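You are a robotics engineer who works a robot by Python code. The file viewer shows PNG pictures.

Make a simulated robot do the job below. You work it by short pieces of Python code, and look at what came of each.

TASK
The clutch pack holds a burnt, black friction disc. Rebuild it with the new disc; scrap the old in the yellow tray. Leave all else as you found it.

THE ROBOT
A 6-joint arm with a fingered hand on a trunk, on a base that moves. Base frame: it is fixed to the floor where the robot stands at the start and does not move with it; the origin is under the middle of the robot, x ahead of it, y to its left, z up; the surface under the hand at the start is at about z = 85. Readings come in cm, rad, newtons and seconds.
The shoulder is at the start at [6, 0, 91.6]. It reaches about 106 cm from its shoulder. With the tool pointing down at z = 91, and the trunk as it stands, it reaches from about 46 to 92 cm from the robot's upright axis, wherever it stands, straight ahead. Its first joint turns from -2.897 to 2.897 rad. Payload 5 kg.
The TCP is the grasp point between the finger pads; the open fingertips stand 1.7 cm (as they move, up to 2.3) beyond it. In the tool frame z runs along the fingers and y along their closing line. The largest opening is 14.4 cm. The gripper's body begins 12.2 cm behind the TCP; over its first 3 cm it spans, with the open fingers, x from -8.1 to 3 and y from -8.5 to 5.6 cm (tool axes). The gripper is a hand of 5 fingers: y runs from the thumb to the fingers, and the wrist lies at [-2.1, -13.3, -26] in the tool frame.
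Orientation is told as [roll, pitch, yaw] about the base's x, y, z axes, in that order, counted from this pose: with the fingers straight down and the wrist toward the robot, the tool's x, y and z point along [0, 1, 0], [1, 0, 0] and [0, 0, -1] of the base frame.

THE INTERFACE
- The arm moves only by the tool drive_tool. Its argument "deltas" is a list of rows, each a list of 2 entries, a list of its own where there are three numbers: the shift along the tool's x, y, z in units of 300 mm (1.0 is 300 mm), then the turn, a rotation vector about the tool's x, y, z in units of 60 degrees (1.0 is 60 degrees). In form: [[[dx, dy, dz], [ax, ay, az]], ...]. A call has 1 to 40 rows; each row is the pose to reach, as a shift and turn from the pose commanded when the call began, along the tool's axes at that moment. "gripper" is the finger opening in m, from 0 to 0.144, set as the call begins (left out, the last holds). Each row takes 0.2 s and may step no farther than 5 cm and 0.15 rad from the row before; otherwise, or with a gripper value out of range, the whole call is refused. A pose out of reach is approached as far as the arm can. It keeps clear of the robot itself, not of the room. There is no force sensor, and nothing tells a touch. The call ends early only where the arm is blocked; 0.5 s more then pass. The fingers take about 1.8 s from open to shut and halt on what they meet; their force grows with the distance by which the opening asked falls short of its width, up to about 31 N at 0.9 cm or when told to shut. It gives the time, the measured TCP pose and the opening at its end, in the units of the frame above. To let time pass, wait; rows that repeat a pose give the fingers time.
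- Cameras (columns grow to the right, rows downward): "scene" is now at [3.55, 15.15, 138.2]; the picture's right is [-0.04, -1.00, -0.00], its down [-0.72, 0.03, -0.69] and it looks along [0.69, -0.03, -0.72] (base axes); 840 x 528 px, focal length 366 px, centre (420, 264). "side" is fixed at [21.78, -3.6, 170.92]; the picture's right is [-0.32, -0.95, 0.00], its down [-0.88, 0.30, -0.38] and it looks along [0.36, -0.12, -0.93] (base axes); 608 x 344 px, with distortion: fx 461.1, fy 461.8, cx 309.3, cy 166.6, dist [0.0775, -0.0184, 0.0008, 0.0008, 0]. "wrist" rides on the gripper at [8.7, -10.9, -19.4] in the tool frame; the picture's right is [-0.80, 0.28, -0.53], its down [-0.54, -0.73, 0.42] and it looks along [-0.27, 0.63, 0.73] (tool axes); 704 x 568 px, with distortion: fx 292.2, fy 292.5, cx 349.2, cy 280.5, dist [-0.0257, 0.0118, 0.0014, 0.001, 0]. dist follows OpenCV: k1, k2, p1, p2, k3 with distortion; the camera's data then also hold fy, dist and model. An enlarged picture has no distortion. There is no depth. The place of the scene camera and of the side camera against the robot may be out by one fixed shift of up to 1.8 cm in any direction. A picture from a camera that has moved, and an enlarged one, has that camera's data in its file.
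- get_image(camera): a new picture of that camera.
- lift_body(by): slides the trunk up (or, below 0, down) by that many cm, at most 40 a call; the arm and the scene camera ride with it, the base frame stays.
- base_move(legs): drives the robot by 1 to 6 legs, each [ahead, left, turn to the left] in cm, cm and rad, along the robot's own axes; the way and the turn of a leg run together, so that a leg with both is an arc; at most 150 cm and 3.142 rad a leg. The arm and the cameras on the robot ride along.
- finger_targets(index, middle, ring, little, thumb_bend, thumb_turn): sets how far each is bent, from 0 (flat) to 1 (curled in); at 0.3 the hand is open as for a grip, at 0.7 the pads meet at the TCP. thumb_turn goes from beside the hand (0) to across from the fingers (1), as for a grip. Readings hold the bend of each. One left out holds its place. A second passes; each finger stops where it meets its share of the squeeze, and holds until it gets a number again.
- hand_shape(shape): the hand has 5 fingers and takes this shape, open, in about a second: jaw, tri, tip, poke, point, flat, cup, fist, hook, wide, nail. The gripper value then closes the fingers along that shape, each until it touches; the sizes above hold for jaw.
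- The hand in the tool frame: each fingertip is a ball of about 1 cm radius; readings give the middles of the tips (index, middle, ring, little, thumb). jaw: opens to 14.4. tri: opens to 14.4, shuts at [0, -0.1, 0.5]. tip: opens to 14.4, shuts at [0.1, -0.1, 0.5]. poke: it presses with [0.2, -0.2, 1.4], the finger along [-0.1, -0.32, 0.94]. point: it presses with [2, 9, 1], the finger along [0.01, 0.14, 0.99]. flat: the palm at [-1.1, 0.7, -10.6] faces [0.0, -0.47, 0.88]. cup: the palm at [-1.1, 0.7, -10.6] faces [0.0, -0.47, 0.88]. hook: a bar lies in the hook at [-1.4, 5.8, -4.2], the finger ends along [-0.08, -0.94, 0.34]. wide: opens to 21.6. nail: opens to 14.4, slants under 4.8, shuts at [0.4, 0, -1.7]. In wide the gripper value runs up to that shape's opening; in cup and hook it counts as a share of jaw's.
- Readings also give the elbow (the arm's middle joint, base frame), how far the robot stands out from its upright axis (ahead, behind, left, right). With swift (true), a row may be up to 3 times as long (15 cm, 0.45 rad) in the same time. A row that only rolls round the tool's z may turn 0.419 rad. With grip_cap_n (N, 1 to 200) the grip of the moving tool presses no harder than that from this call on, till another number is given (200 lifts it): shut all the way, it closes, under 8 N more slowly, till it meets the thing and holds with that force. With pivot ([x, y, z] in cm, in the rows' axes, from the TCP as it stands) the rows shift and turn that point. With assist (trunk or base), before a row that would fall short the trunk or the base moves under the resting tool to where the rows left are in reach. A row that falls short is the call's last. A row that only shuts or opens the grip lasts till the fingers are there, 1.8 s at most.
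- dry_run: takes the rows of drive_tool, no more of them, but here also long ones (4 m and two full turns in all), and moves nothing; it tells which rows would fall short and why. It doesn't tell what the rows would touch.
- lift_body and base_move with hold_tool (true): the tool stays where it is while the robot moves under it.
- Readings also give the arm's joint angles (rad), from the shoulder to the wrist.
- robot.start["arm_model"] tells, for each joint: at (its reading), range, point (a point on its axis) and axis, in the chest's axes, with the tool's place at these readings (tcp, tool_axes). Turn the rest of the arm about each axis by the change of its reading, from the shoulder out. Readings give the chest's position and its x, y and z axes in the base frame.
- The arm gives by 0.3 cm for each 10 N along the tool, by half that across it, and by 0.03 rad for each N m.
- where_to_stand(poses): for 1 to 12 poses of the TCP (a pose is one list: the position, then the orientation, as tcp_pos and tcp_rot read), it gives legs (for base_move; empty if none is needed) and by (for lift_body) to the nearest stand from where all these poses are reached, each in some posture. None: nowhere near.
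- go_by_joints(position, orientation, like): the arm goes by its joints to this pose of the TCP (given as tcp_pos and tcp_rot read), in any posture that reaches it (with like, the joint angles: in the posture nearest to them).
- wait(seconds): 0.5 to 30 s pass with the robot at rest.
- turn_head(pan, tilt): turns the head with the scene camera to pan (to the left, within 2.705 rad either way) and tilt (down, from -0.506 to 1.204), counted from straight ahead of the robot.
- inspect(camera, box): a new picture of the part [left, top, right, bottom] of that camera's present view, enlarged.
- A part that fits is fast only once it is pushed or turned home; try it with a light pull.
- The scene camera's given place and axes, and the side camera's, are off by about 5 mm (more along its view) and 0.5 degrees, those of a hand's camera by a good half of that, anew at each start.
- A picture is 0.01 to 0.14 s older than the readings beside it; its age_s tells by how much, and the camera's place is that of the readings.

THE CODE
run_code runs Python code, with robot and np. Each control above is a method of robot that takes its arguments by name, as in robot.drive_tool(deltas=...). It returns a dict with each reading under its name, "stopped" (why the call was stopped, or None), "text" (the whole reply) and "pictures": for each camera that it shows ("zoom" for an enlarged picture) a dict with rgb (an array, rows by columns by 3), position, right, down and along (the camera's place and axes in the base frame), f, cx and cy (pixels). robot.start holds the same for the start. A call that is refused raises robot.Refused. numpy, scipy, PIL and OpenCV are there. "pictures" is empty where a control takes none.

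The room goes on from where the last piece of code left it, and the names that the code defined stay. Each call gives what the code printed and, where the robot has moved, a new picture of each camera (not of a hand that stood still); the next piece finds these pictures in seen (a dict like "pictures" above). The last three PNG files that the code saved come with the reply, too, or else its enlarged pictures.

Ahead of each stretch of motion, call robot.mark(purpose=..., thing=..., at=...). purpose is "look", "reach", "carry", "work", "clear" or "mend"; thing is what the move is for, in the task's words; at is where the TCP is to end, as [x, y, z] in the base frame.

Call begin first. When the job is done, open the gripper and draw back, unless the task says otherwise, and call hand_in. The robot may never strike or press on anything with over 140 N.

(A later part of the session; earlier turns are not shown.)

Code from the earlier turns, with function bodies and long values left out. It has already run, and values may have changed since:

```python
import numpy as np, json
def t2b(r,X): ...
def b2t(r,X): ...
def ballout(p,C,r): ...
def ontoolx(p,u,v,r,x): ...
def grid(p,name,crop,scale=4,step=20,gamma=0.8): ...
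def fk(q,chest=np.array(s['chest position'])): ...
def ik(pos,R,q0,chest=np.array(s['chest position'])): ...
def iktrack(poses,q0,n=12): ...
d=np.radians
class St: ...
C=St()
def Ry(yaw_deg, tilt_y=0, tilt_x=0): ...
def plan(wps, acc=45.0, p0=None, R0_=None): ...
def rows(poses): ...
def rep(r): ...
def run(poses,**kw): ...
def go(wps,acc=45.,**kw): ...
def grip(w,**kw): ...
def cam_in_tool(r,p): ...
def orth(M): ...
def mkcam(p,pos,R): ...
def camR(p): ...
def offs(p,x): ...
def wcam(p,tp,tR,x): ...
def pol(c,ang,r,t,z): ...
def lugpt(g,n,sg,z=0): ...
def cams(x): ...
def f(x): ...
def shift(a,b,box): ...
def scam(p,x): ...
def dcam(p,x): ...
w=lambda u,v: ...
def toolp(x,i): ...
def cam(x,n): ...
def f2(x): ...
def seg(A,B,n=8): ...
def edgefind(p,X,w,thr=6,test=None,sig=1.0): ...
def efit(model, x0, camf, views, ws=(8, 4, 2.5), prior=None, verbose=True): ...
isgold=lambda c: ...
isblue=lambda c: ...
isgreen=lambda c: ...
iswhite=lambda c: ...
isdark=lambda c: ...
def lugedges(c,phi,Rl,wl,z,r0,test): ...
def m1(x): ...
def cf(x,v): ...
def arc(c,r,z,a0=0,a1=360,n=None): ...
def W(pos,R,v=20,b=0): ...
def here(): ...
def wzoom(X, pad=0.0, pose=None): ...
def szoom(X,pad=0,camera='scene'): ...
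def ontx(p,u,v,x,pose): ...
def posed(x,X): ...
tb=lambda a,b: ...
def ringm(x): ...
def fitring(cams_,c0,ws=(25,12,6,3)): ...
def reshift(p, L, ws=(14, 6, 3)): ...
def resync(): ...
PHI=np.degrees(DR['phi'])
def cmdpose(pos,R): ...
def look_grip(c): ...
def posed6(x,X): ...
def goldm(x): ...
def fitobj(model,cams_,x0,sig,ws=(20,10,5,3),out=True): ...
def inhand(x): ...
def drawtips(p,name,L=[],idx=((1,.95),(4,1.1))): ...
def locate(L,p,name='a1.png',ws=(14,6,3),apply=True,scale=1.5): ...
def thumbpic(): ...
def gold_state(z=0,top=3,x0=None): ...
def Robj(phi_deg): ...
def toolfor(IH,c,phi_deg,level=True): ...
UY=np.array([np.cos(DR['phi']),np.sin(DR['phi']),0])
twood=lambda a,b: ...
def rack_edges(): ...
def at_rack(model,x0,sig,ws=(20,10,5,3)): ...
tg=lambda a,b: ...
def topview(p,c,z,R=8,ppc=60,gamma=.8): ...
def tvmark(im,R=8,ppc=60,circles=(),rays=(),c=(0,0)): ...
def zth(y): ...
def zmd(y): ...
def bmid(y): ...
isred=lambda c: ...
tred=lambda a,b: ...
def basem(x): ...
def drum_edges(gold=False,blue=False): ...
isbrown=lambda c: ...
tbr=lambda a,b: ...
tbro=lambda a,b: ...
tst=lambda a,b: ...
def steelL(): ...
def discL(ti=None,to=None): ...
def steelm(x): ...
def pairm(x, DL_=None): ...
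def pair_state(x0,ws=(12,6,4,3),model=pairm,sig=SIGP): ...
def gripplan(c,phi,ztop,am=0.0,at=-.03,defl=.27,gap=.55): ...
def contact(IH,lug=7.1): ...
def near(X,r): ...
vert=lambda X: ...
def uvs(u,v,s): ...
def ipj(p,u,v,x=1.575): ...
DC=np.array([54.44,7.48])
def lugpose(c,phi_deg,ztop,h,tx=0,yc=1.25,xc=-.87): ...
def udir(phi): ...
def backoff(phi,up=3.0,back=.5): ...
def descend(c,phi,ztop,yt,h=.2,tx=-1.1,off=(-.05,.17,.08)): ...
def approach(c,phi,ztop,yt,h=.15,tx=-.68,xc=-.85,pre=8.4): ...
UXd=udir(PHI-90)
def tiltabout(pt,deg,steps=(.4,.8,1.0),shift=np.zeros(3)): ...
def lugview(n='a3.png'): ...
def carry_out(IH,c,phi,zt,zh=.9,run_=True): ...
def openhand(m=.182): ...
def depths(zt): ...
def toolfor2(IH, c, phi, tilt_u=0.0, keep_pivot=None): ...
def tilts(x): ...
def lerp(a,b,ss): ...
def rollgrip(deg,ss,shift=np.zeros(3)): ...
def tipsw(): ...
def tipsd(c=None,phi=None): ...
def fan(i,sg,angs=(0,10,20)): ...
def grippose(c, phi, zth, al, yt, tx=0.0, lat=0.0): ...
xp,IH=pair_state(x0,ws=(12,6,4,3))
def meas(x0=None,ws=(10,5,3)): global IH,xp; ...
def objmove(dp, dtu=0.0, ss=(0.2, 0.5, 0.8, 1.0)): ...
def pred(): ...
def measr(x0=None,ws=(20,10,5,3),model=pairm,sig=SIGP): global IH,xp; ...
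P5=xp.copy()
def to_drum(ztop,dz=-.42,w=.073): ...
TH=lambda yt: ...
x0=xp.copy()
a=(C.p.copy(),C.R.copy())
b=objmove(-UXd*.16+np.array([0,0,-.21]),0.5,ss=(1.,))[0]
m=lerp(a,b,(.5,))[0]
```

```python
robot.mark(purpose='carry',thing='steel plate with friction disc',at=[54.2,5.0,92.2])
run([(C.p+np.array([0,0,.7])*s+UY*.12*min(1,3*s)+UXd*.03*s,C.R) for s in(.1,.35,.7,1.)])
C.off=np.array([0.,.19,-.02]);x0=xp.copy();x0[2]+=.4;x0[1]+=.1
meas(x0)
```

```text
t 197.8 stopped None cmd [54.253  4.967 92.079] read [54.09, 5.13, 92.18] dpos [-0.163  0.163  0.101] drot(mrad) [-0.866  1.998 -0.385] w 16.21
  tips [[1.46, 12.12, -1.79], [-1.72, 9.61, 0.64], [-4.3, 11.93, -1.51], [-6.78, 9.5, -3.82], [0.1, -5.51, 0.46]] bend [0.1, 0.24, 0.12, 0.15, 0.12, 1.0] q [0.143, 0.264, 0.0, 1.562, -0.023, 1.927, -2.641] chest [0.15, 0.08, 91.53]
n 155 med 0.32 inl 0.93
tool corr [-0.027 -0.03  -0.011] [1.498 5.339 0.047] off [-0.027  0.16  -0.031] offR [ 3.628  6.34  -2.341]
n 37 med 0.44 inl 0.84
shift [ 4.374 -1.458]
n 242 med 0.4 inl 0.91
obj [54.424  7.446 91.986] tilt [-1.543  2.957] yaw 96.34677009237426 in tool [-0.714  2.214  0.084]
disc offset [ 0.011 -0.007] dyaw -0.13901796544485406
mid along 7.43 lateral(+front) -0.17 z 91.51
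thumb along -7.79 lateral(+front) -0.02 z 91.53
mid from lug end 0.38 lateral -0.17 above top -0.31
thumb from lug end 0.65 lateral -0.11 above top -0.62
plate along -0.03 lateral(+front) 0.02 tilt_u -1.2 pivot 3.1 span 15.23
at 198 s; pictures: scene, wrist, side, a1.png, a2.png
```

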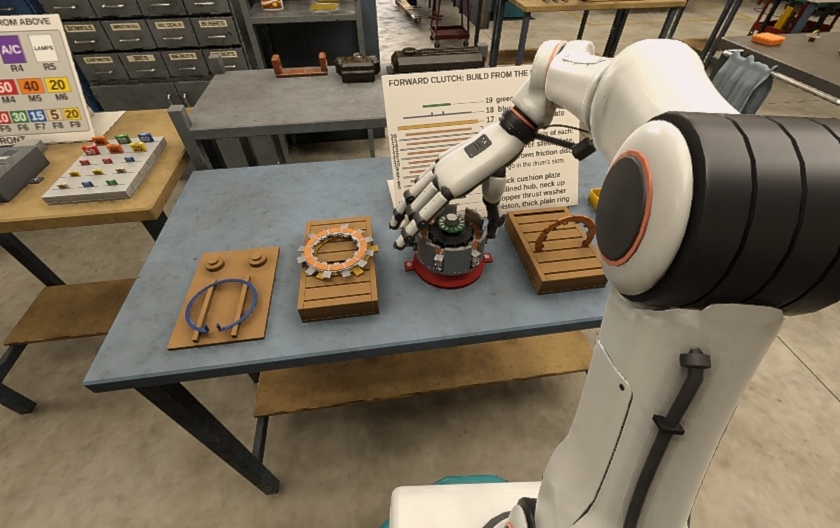

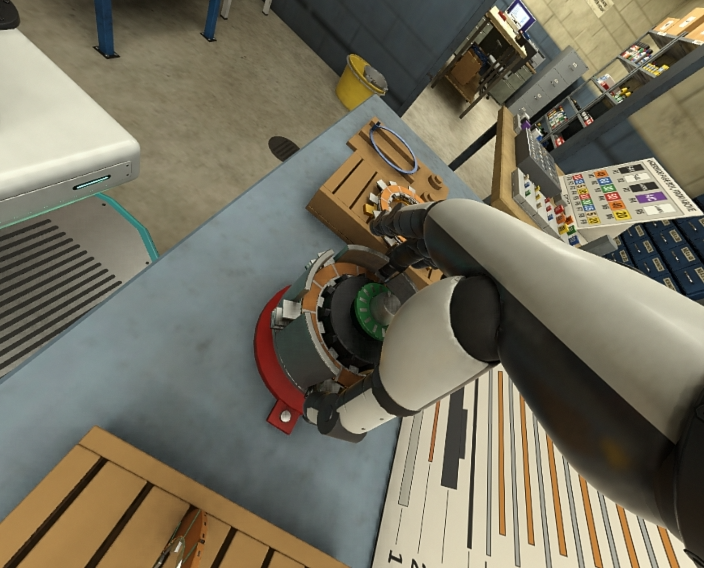

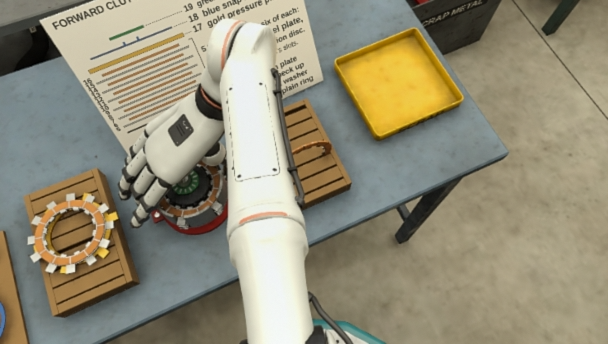

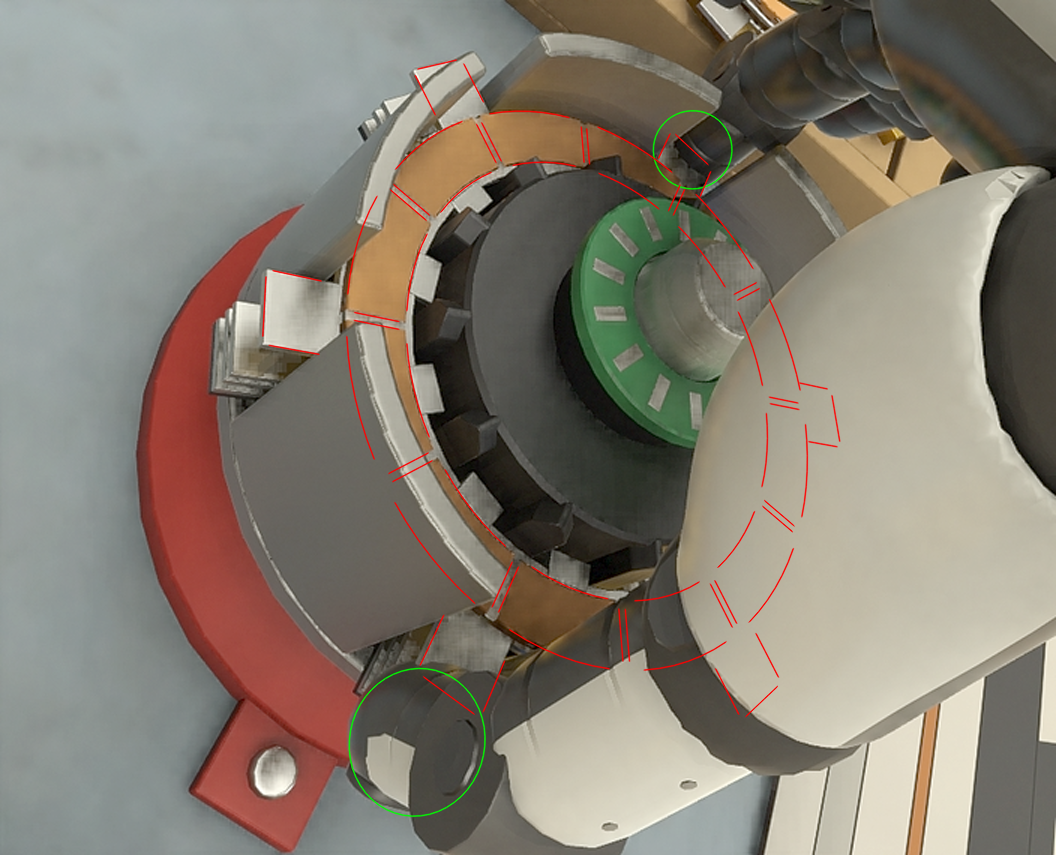

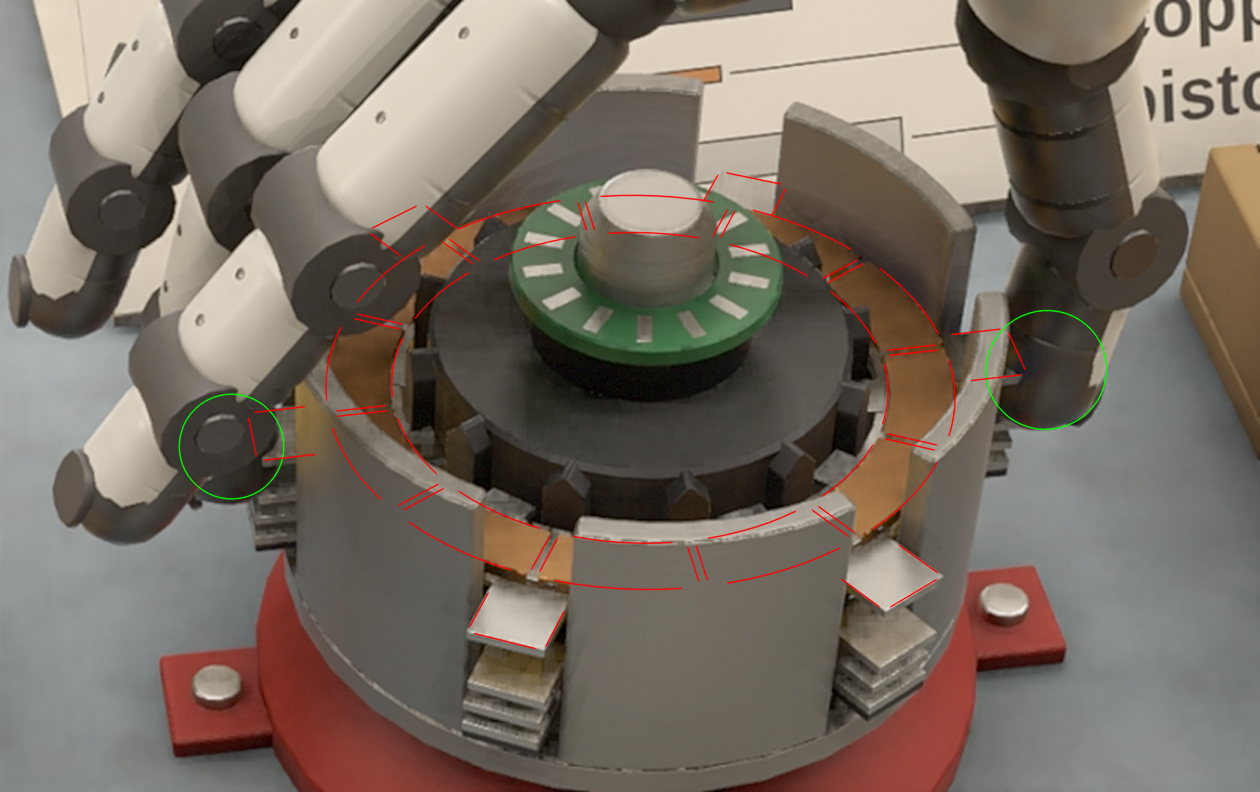

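```python
run(objmove([0.0,0.02,.9],0.5))
meas(pred())
```

```text
t 199.0 stopped None cmd [54.253  4.987 92.959] read [54.11, 5.22, 93.01] dpos [-0.143  0.233  0.051] drot(mrad) [-2.042 -0.299 -3.407] w 16.35
  tips [[1.46, 12.12, -1.79], [-1.76, 9.48, 0.69], [-4.3, 11.93, -1.51], [-6.78, 9.5, -3.82], [0.1, -5.51, 0.46]] bend [0.1, 0.25, 0.12, 0.15, 0.13, 1.0] q [0.145, 0.26, 0.0, 1.546, -0.03, 1.955, -2.648] chest [0.15, 0.07, 91.53]
n 163 med 0.34 inl 0.96
tool corr [ 0.011  0.044 -0.007] [ 0.959  7.072 -0.008] off [-0.017  0.204 -0.037] offR [ 1.899  5.782 -5.421]
n 42 med 0.48 inl 1.0
shift [ 4.081 -1.508]
n 396 med 0.46 inl 0.89
obj [54.465  7.429 92.899] tilt [-1.171 -0.063] yaw 96.57416421572813 in tool [-0.718  2.132  0.06 ]
disc offset [-0.002 -0.01 ] dyaw -0.037501988698400046
mid along 7.37 lateral(+front) -0.27 z 92.40
thumb along -7.73 lateral(+front) -0.02 z 92.36
mid from lug end 0.34 lateral -0.24 above top -0.35
thumb from lug end 0.56 lateral -0.01 above top -0.69
plate along -0.05 lateral(+front) -0.02 tilt_u -1.2 pivot 0.1 span 15.11
at 199 s; pictures: scene, wrist, side, a1.png, a2.png
```

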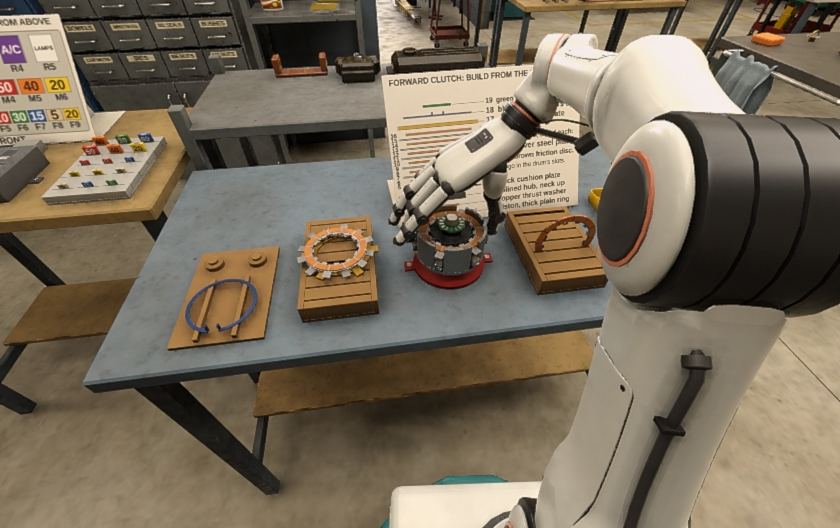

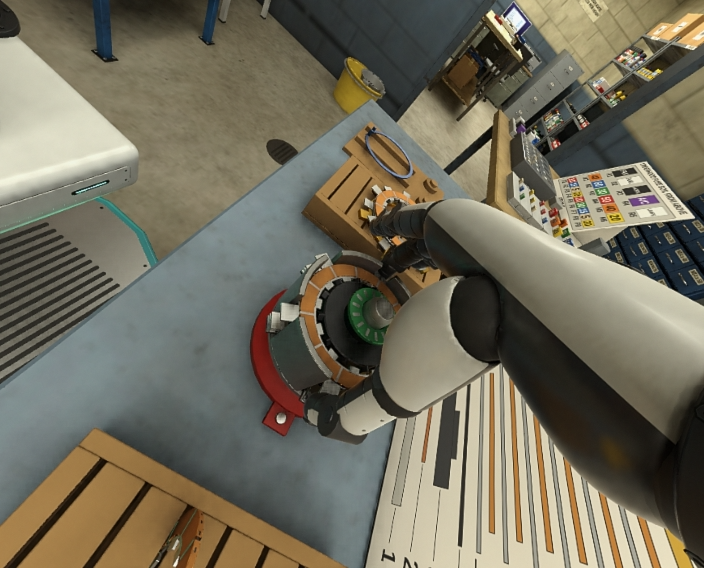

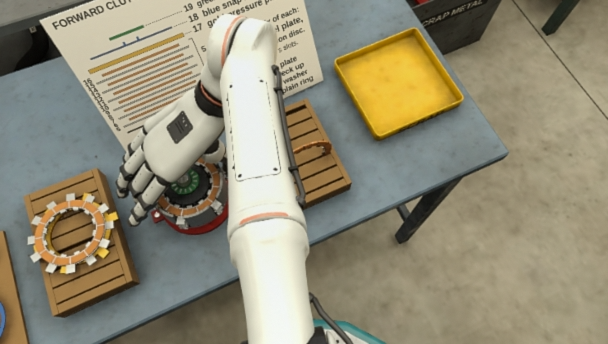

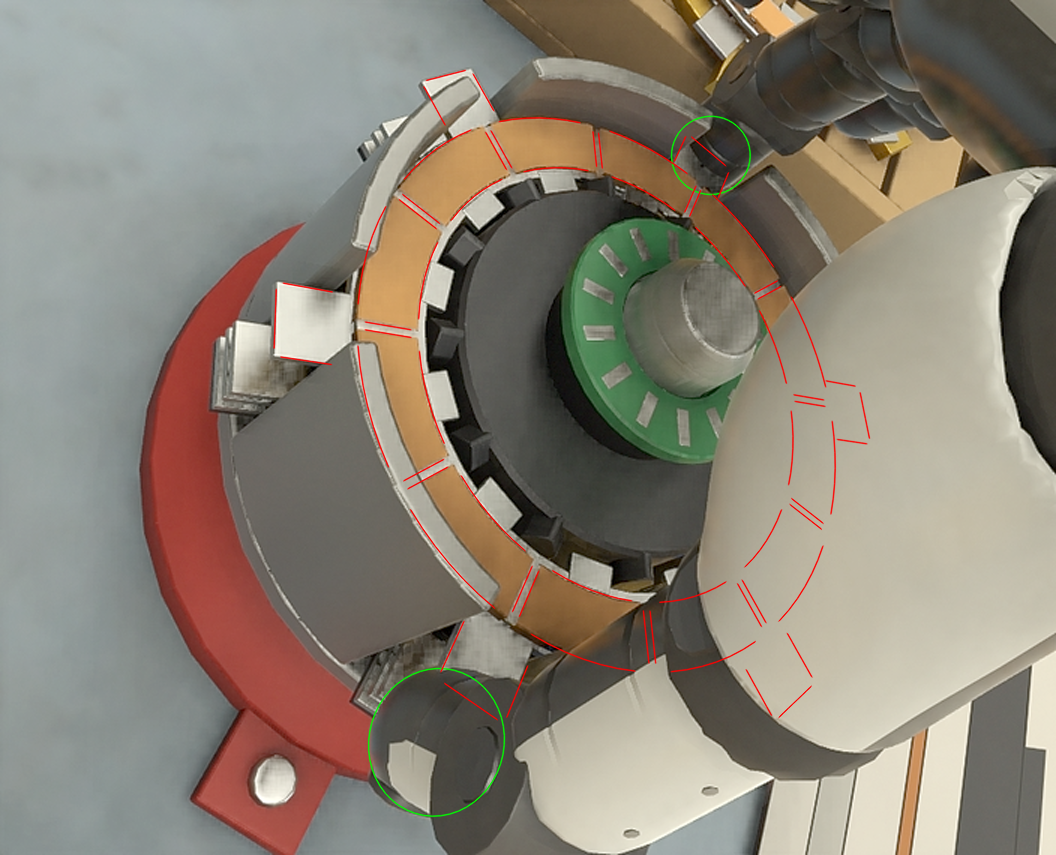

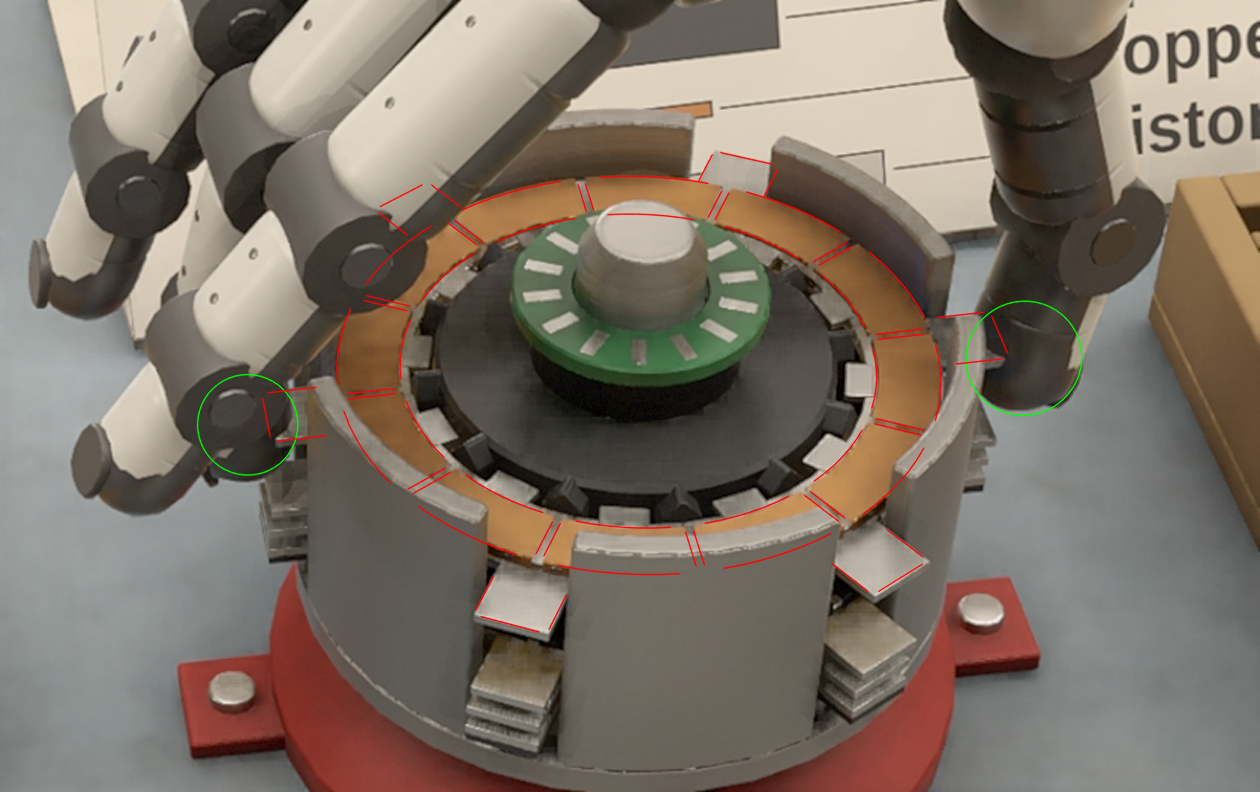

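```python
run(objmove([-0.02,0.05,3.4],0.8,ss=(.06,.16,.3,.48,.7,.9,1.)))
meas(pred())
```

```text
t 200.9 stopped None cmd [54.233  5.037 96.328] read [54.12, 5.14, 96.33] dpos [-0.113  0.103  0.002] drot(mrad) [ 1.324 -0.97  -1.481] w 16.35
  tips [[1.46, 12.12, -1.79], [-1.76, 9.48, 0.69], [-4.3, 11.93, -1.51], [-6.78, 9.5, -3.82], [0.1, -5.51, 0.46]] bend [0.1, 0.25, 0.12, 0.15, 0.13, 1.0] q [0.152, 0.251, 0.0, 1.482, -0.066, 2.053, -2.663] chest [0.15, 0.07, 91.53]
n 198 med 0.37 inl 0.93
tool corr [-0.    -0.105  0.065] [2.95  2.766 0.006] off [-0.017  0.099  0.027] offR [ 7.269  0.801 -3.485]
n 41 med 0.51 inl 0.88
shift [ 3.661 -1.468]
n 490 med 0.44 inl 0.92
obj [54.45   7.463 96.259] tilt [ 0.157 -0.155] yaw 96.76311926314796 in tool [-0.747  2.212  0.18 ]
disc offset [-0.001 -0.012] dyaw -0.10183938457268059
mid along 7.33 lateral(+front) -0.23 z 96.02
thumb along -7.77 lateral(+front) -0.01 z 95.70
mid from lug end 0.25 lateral -0.23 above top -0.26
thumb from lug end 0.65 lateral 0.02 above top -0.54
plate along -0.02 lateral(+front) -0.01 tilt_u 0.1 pivot -0.2 span 15.11
at 201 s; pictures: scene, wrist, side, a1.png, a2.png
```

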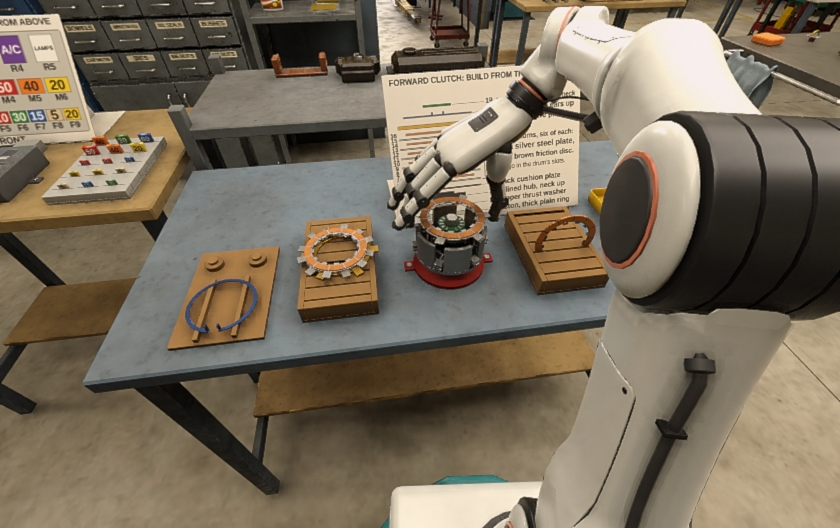

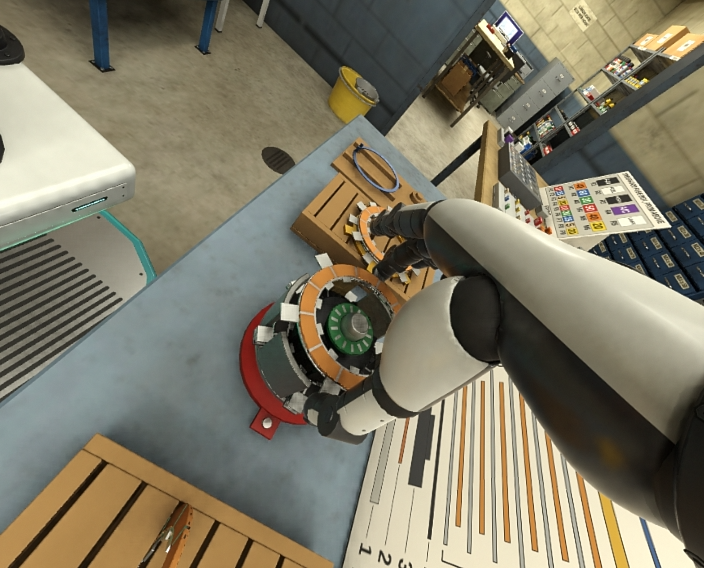

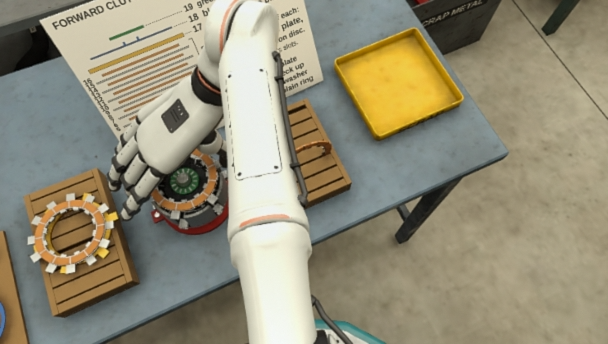

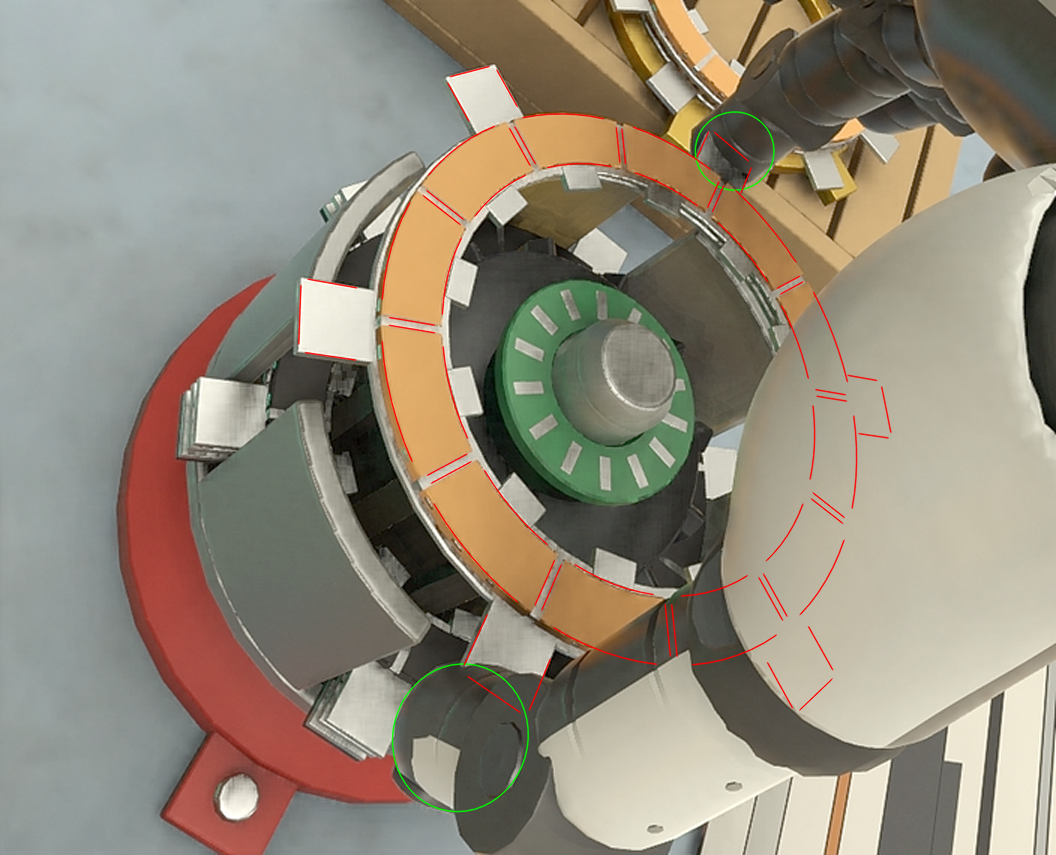

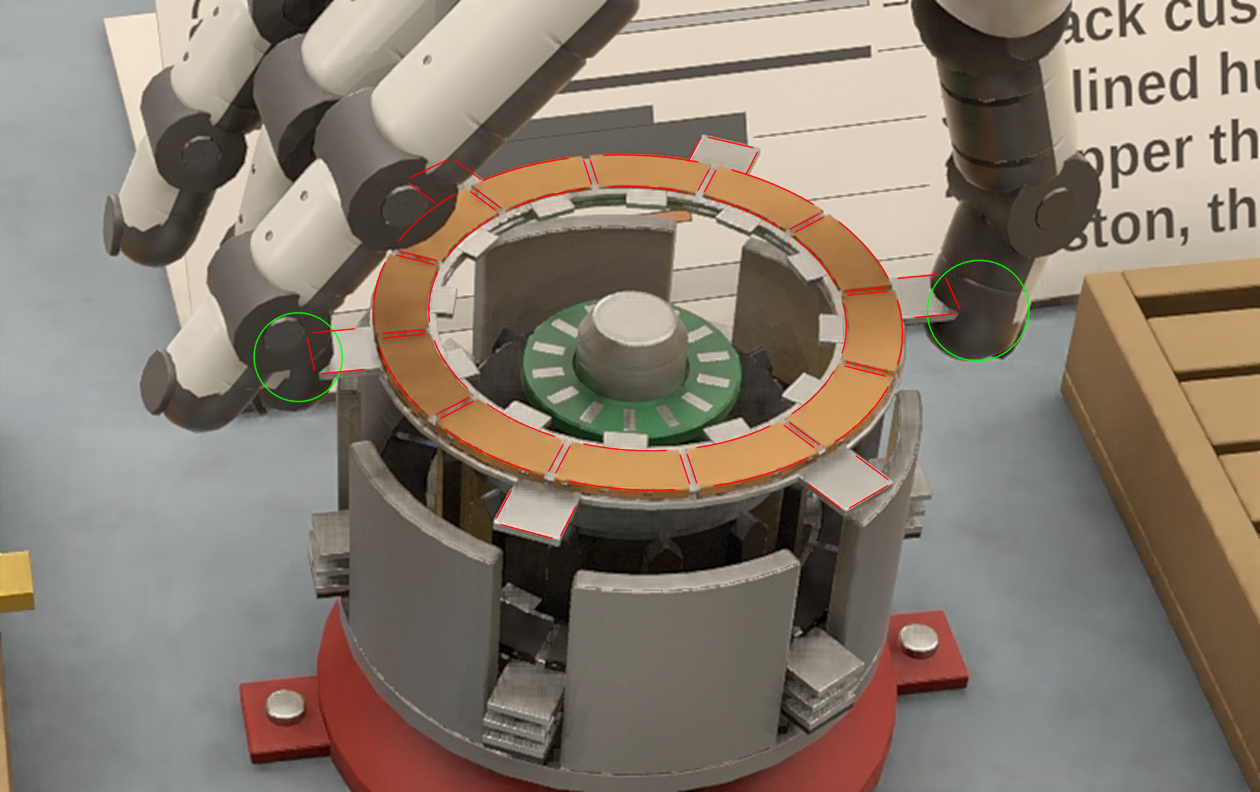

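```python
ph4=68.;c4=np.r_[P5[:2],0]-udir(ph4)*.36+[.05,0,0]
robot.mark(purpose='carry',thing='steel plate with friction disc',at=list(map(float,toolfor(IH,[c4[0],c4[1],90.66],ph4)[0])))
IH4=IH
carry_out(IH,c4,ph4,90.66,zh=.8)
C.off=np.array([-.05,.18,.0])
measr()
```

```text
13 every row is in reach
fingertips at the last pose, as now be
t 204.1 stopped None cmd [52.067 26.395 91.536] read [52.02, 26.67, 91.66] dpos [-0.047  0.275  0.124] drot(mrad) [-3.337  4.161 -1.353] w 16.35
  tips [[1.27, 12.06, -1.79], [-1.76, 9.48, 0.69], [-4.3, 11.93, -1.51], [-6.78, 9.5, -3.82], [0.1, -5.51, 0.46]] bend [0.1, 0.25, 0.12, 0.15, 0.13, 1.0] q [-0.276, 0.049, 0.0, 1.847, 0.379, 1.145, -1.651] chest [0.12, 0.12, 91.53]
n 115 med 0.15 inl 0.98
tool corr [-0.06   0.059 -0.056] [ 0.098 -2.894  0.217] off [-0.11   0.239 -0.056] offR [-0.23   0.273 -3.132]
n 102 med 0.41 inl 0.85
shift [ 1.371 -0.603]
n 427 med 0.51 inl 0.87
obj [53.181 28.394 91.588] tilt [-1.206 -0.61 ] yaw 67.88694644069629 in tool [-0.697  2.03  -0.05 ]
mid from lug end 0.45 lateral -0.24 above top -0.42
thumb from lug end 0.45 lateral -0.02 above top -0.83
disc [-0.002  0.005] [-0.165] tilt_u -0.9 pivot -1.0 span 15.11
[[56.245 35.287 91.053]
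 [50.362 21.374 90.871]]
at 204 s; pictures: scene, wrist, side, a1.png, a2.png
```

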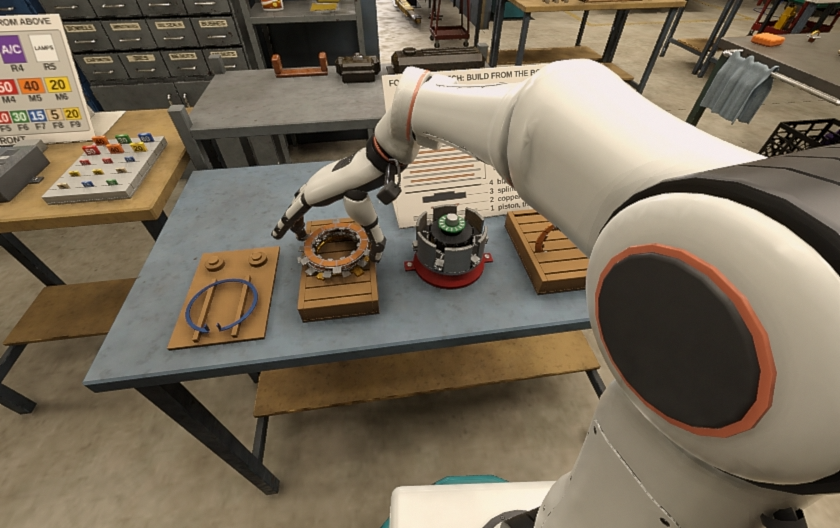

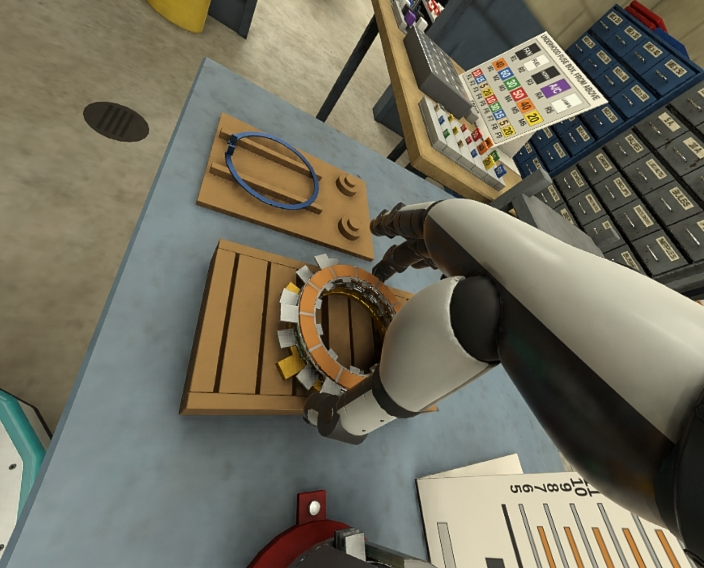

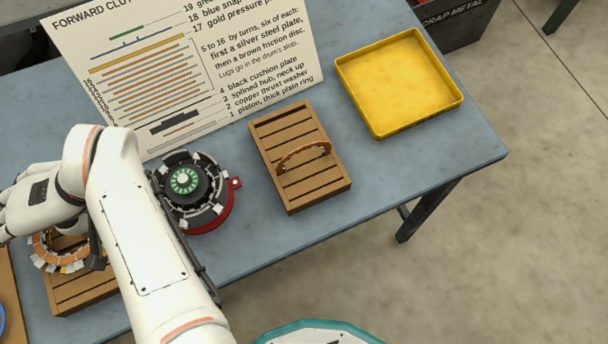

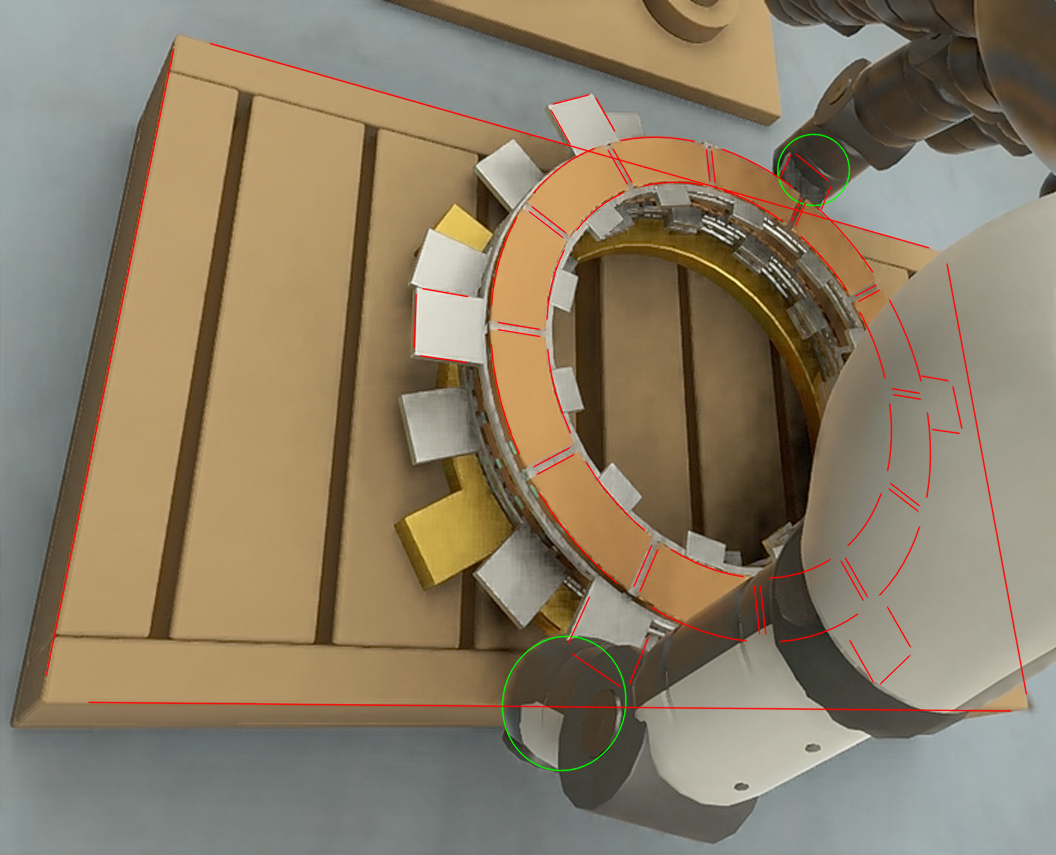

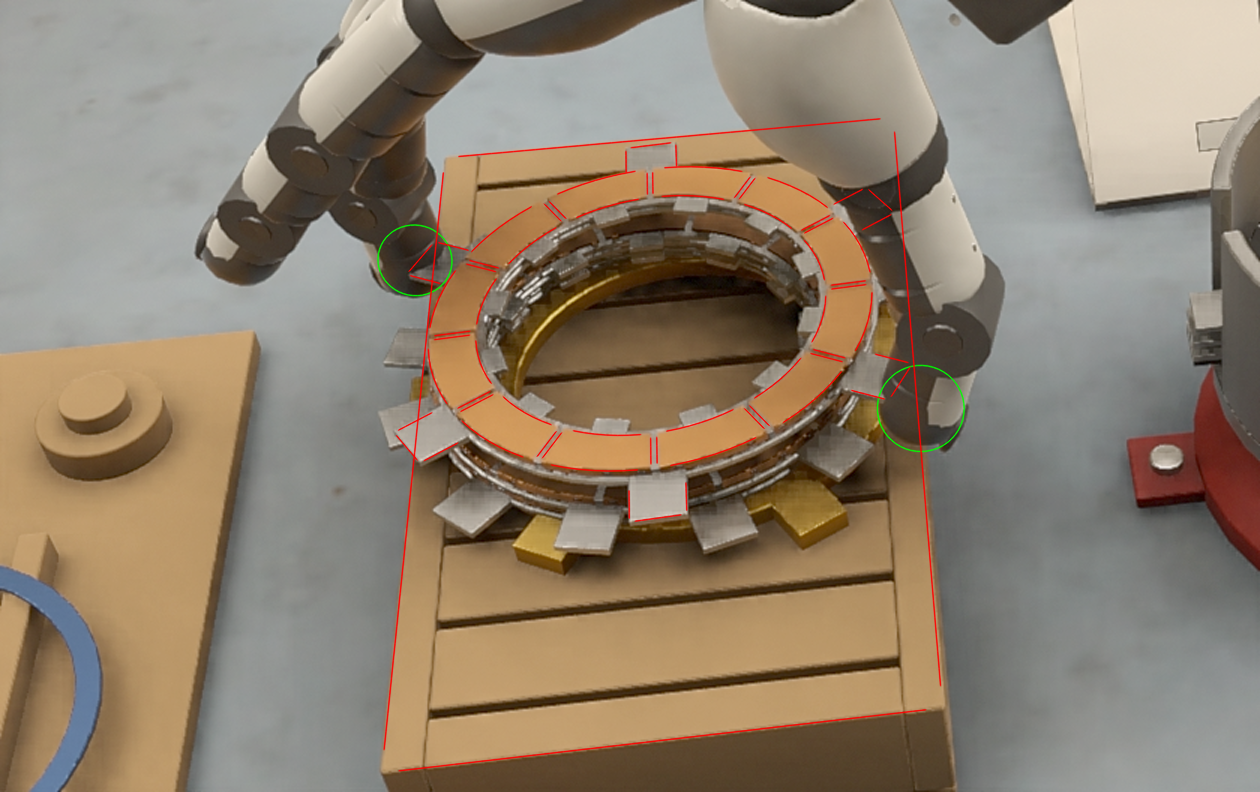

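```python
run(objmove([0.15,0.02,-0.88],0.3,ss=(.25,.6,.88,1.)))
robot.mark(purpose='clear',thing='steel plate with friction disc',at=list(map(float,C.p+[0,0,3])))
rep(robot.finger_targets(middle=0.175))
backoff(ph4,up=3.0,back=.5)
x0=np.r_[53.46,28.75,90.66,0,0,d(68),0,0,0.0]
measr(x0,ws=(14,8,5,3));P4=xp.copy()
```

```text
t 205.1 stopped None cmd [52.217 26.416 90.645] read [52.02, 26.63, 90.9] dpos [-0.197  0.214  0.255] drot(mrad) [-0.455 -3.307 -2.557] w 16.35
  tips [[1.27, 12.06, -1.79], [-1.76, 9.48, 0.69], [-4.3, 11.93, -1.51], [-6.78, 9.5, -3.82], [0.1, -5.51, 0.46]] bend [0.1, 0.25, 0.12, 0.15, 0.13, 1.0] q [-0.274, 0.054, 0.0, 1.862, 0.407, 1.119, -1.669] chest [0.12, 0.12, 91.53]
t 206.1 stopped None cmd [52.217 26.416 90.645] read [52.03, 26.61, 90.86] dpos [-0.187  0.194  0.215] drot(mrad) [-0.035 -5.502 -2.625] w 16.35
  tips [[1.27, 12.06, -1.79], [-1.58, 11.29, -0.13], [-4.3, 11.93, -1.51], [-6.78, 9.5, -3.82], [0.1, -5.51, 0.46]] bend [0.1, 0.17, 0.12, 0.15, 0.17, 1.0] q [-0.274, 0.054, 0.0, 1.864, 0.408, 1.117, -1.67] chest [0.12, 0.12, 91.54]
t 207.8 stopped None cmd [52.03  25.952 93.645] read [52.05, 26.0, 93.74] dpos [0.02  0.048 0.095] drot(mrad) [-0.035 -5.502 -2.625] w 16.3
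  tips [[1.27, 12.06, -1.79], [-1.59, 11.42, -0.06], [-4.3, 11.93, -1.51], [-6.78, 9.5, -3.82], [0.1, -5.51, 0.46]] bend [0.1, 0.17, 0.12, 0.15, 0.17, 1.0] q [-0.262, 0.028, 0.0, 1.82, 0.358, 1.19, -1.651] chest [0.12, 0.12, 91.54]
n 121 med 0.07 inl 0.98
tool corr [ 0.065 -0.112  0.026] [-0.096 -2.257  0.014] off [-0.045  0.127 -0.03 ] offR [ 2.87  -8.755 -4.616]
n 124 med 0.4 inl 0.88
shift [ 1.311 -0.685]
n 538 med 0.45 inl 0.89
obj [53.467 28.82  90.685] tilt [-0.094  0.133] yaw 68.01509041184235 in tool [-0.637  2.93   3.051]
mid from lug end 1.31 lateral -0.02 above top 3.46
thumb from lug end 1.47 lateral -0.14 above top 2.24
disc [-0.003  0.007] [-0.063] tilt_u -0.1 pivot 0.1 span 17.02
[[56.64  36.615 94.125]
 [50.389 20.827 92.947]]
at 208 s; pictures: scene, wrist, side, a1.png, a2.png
```

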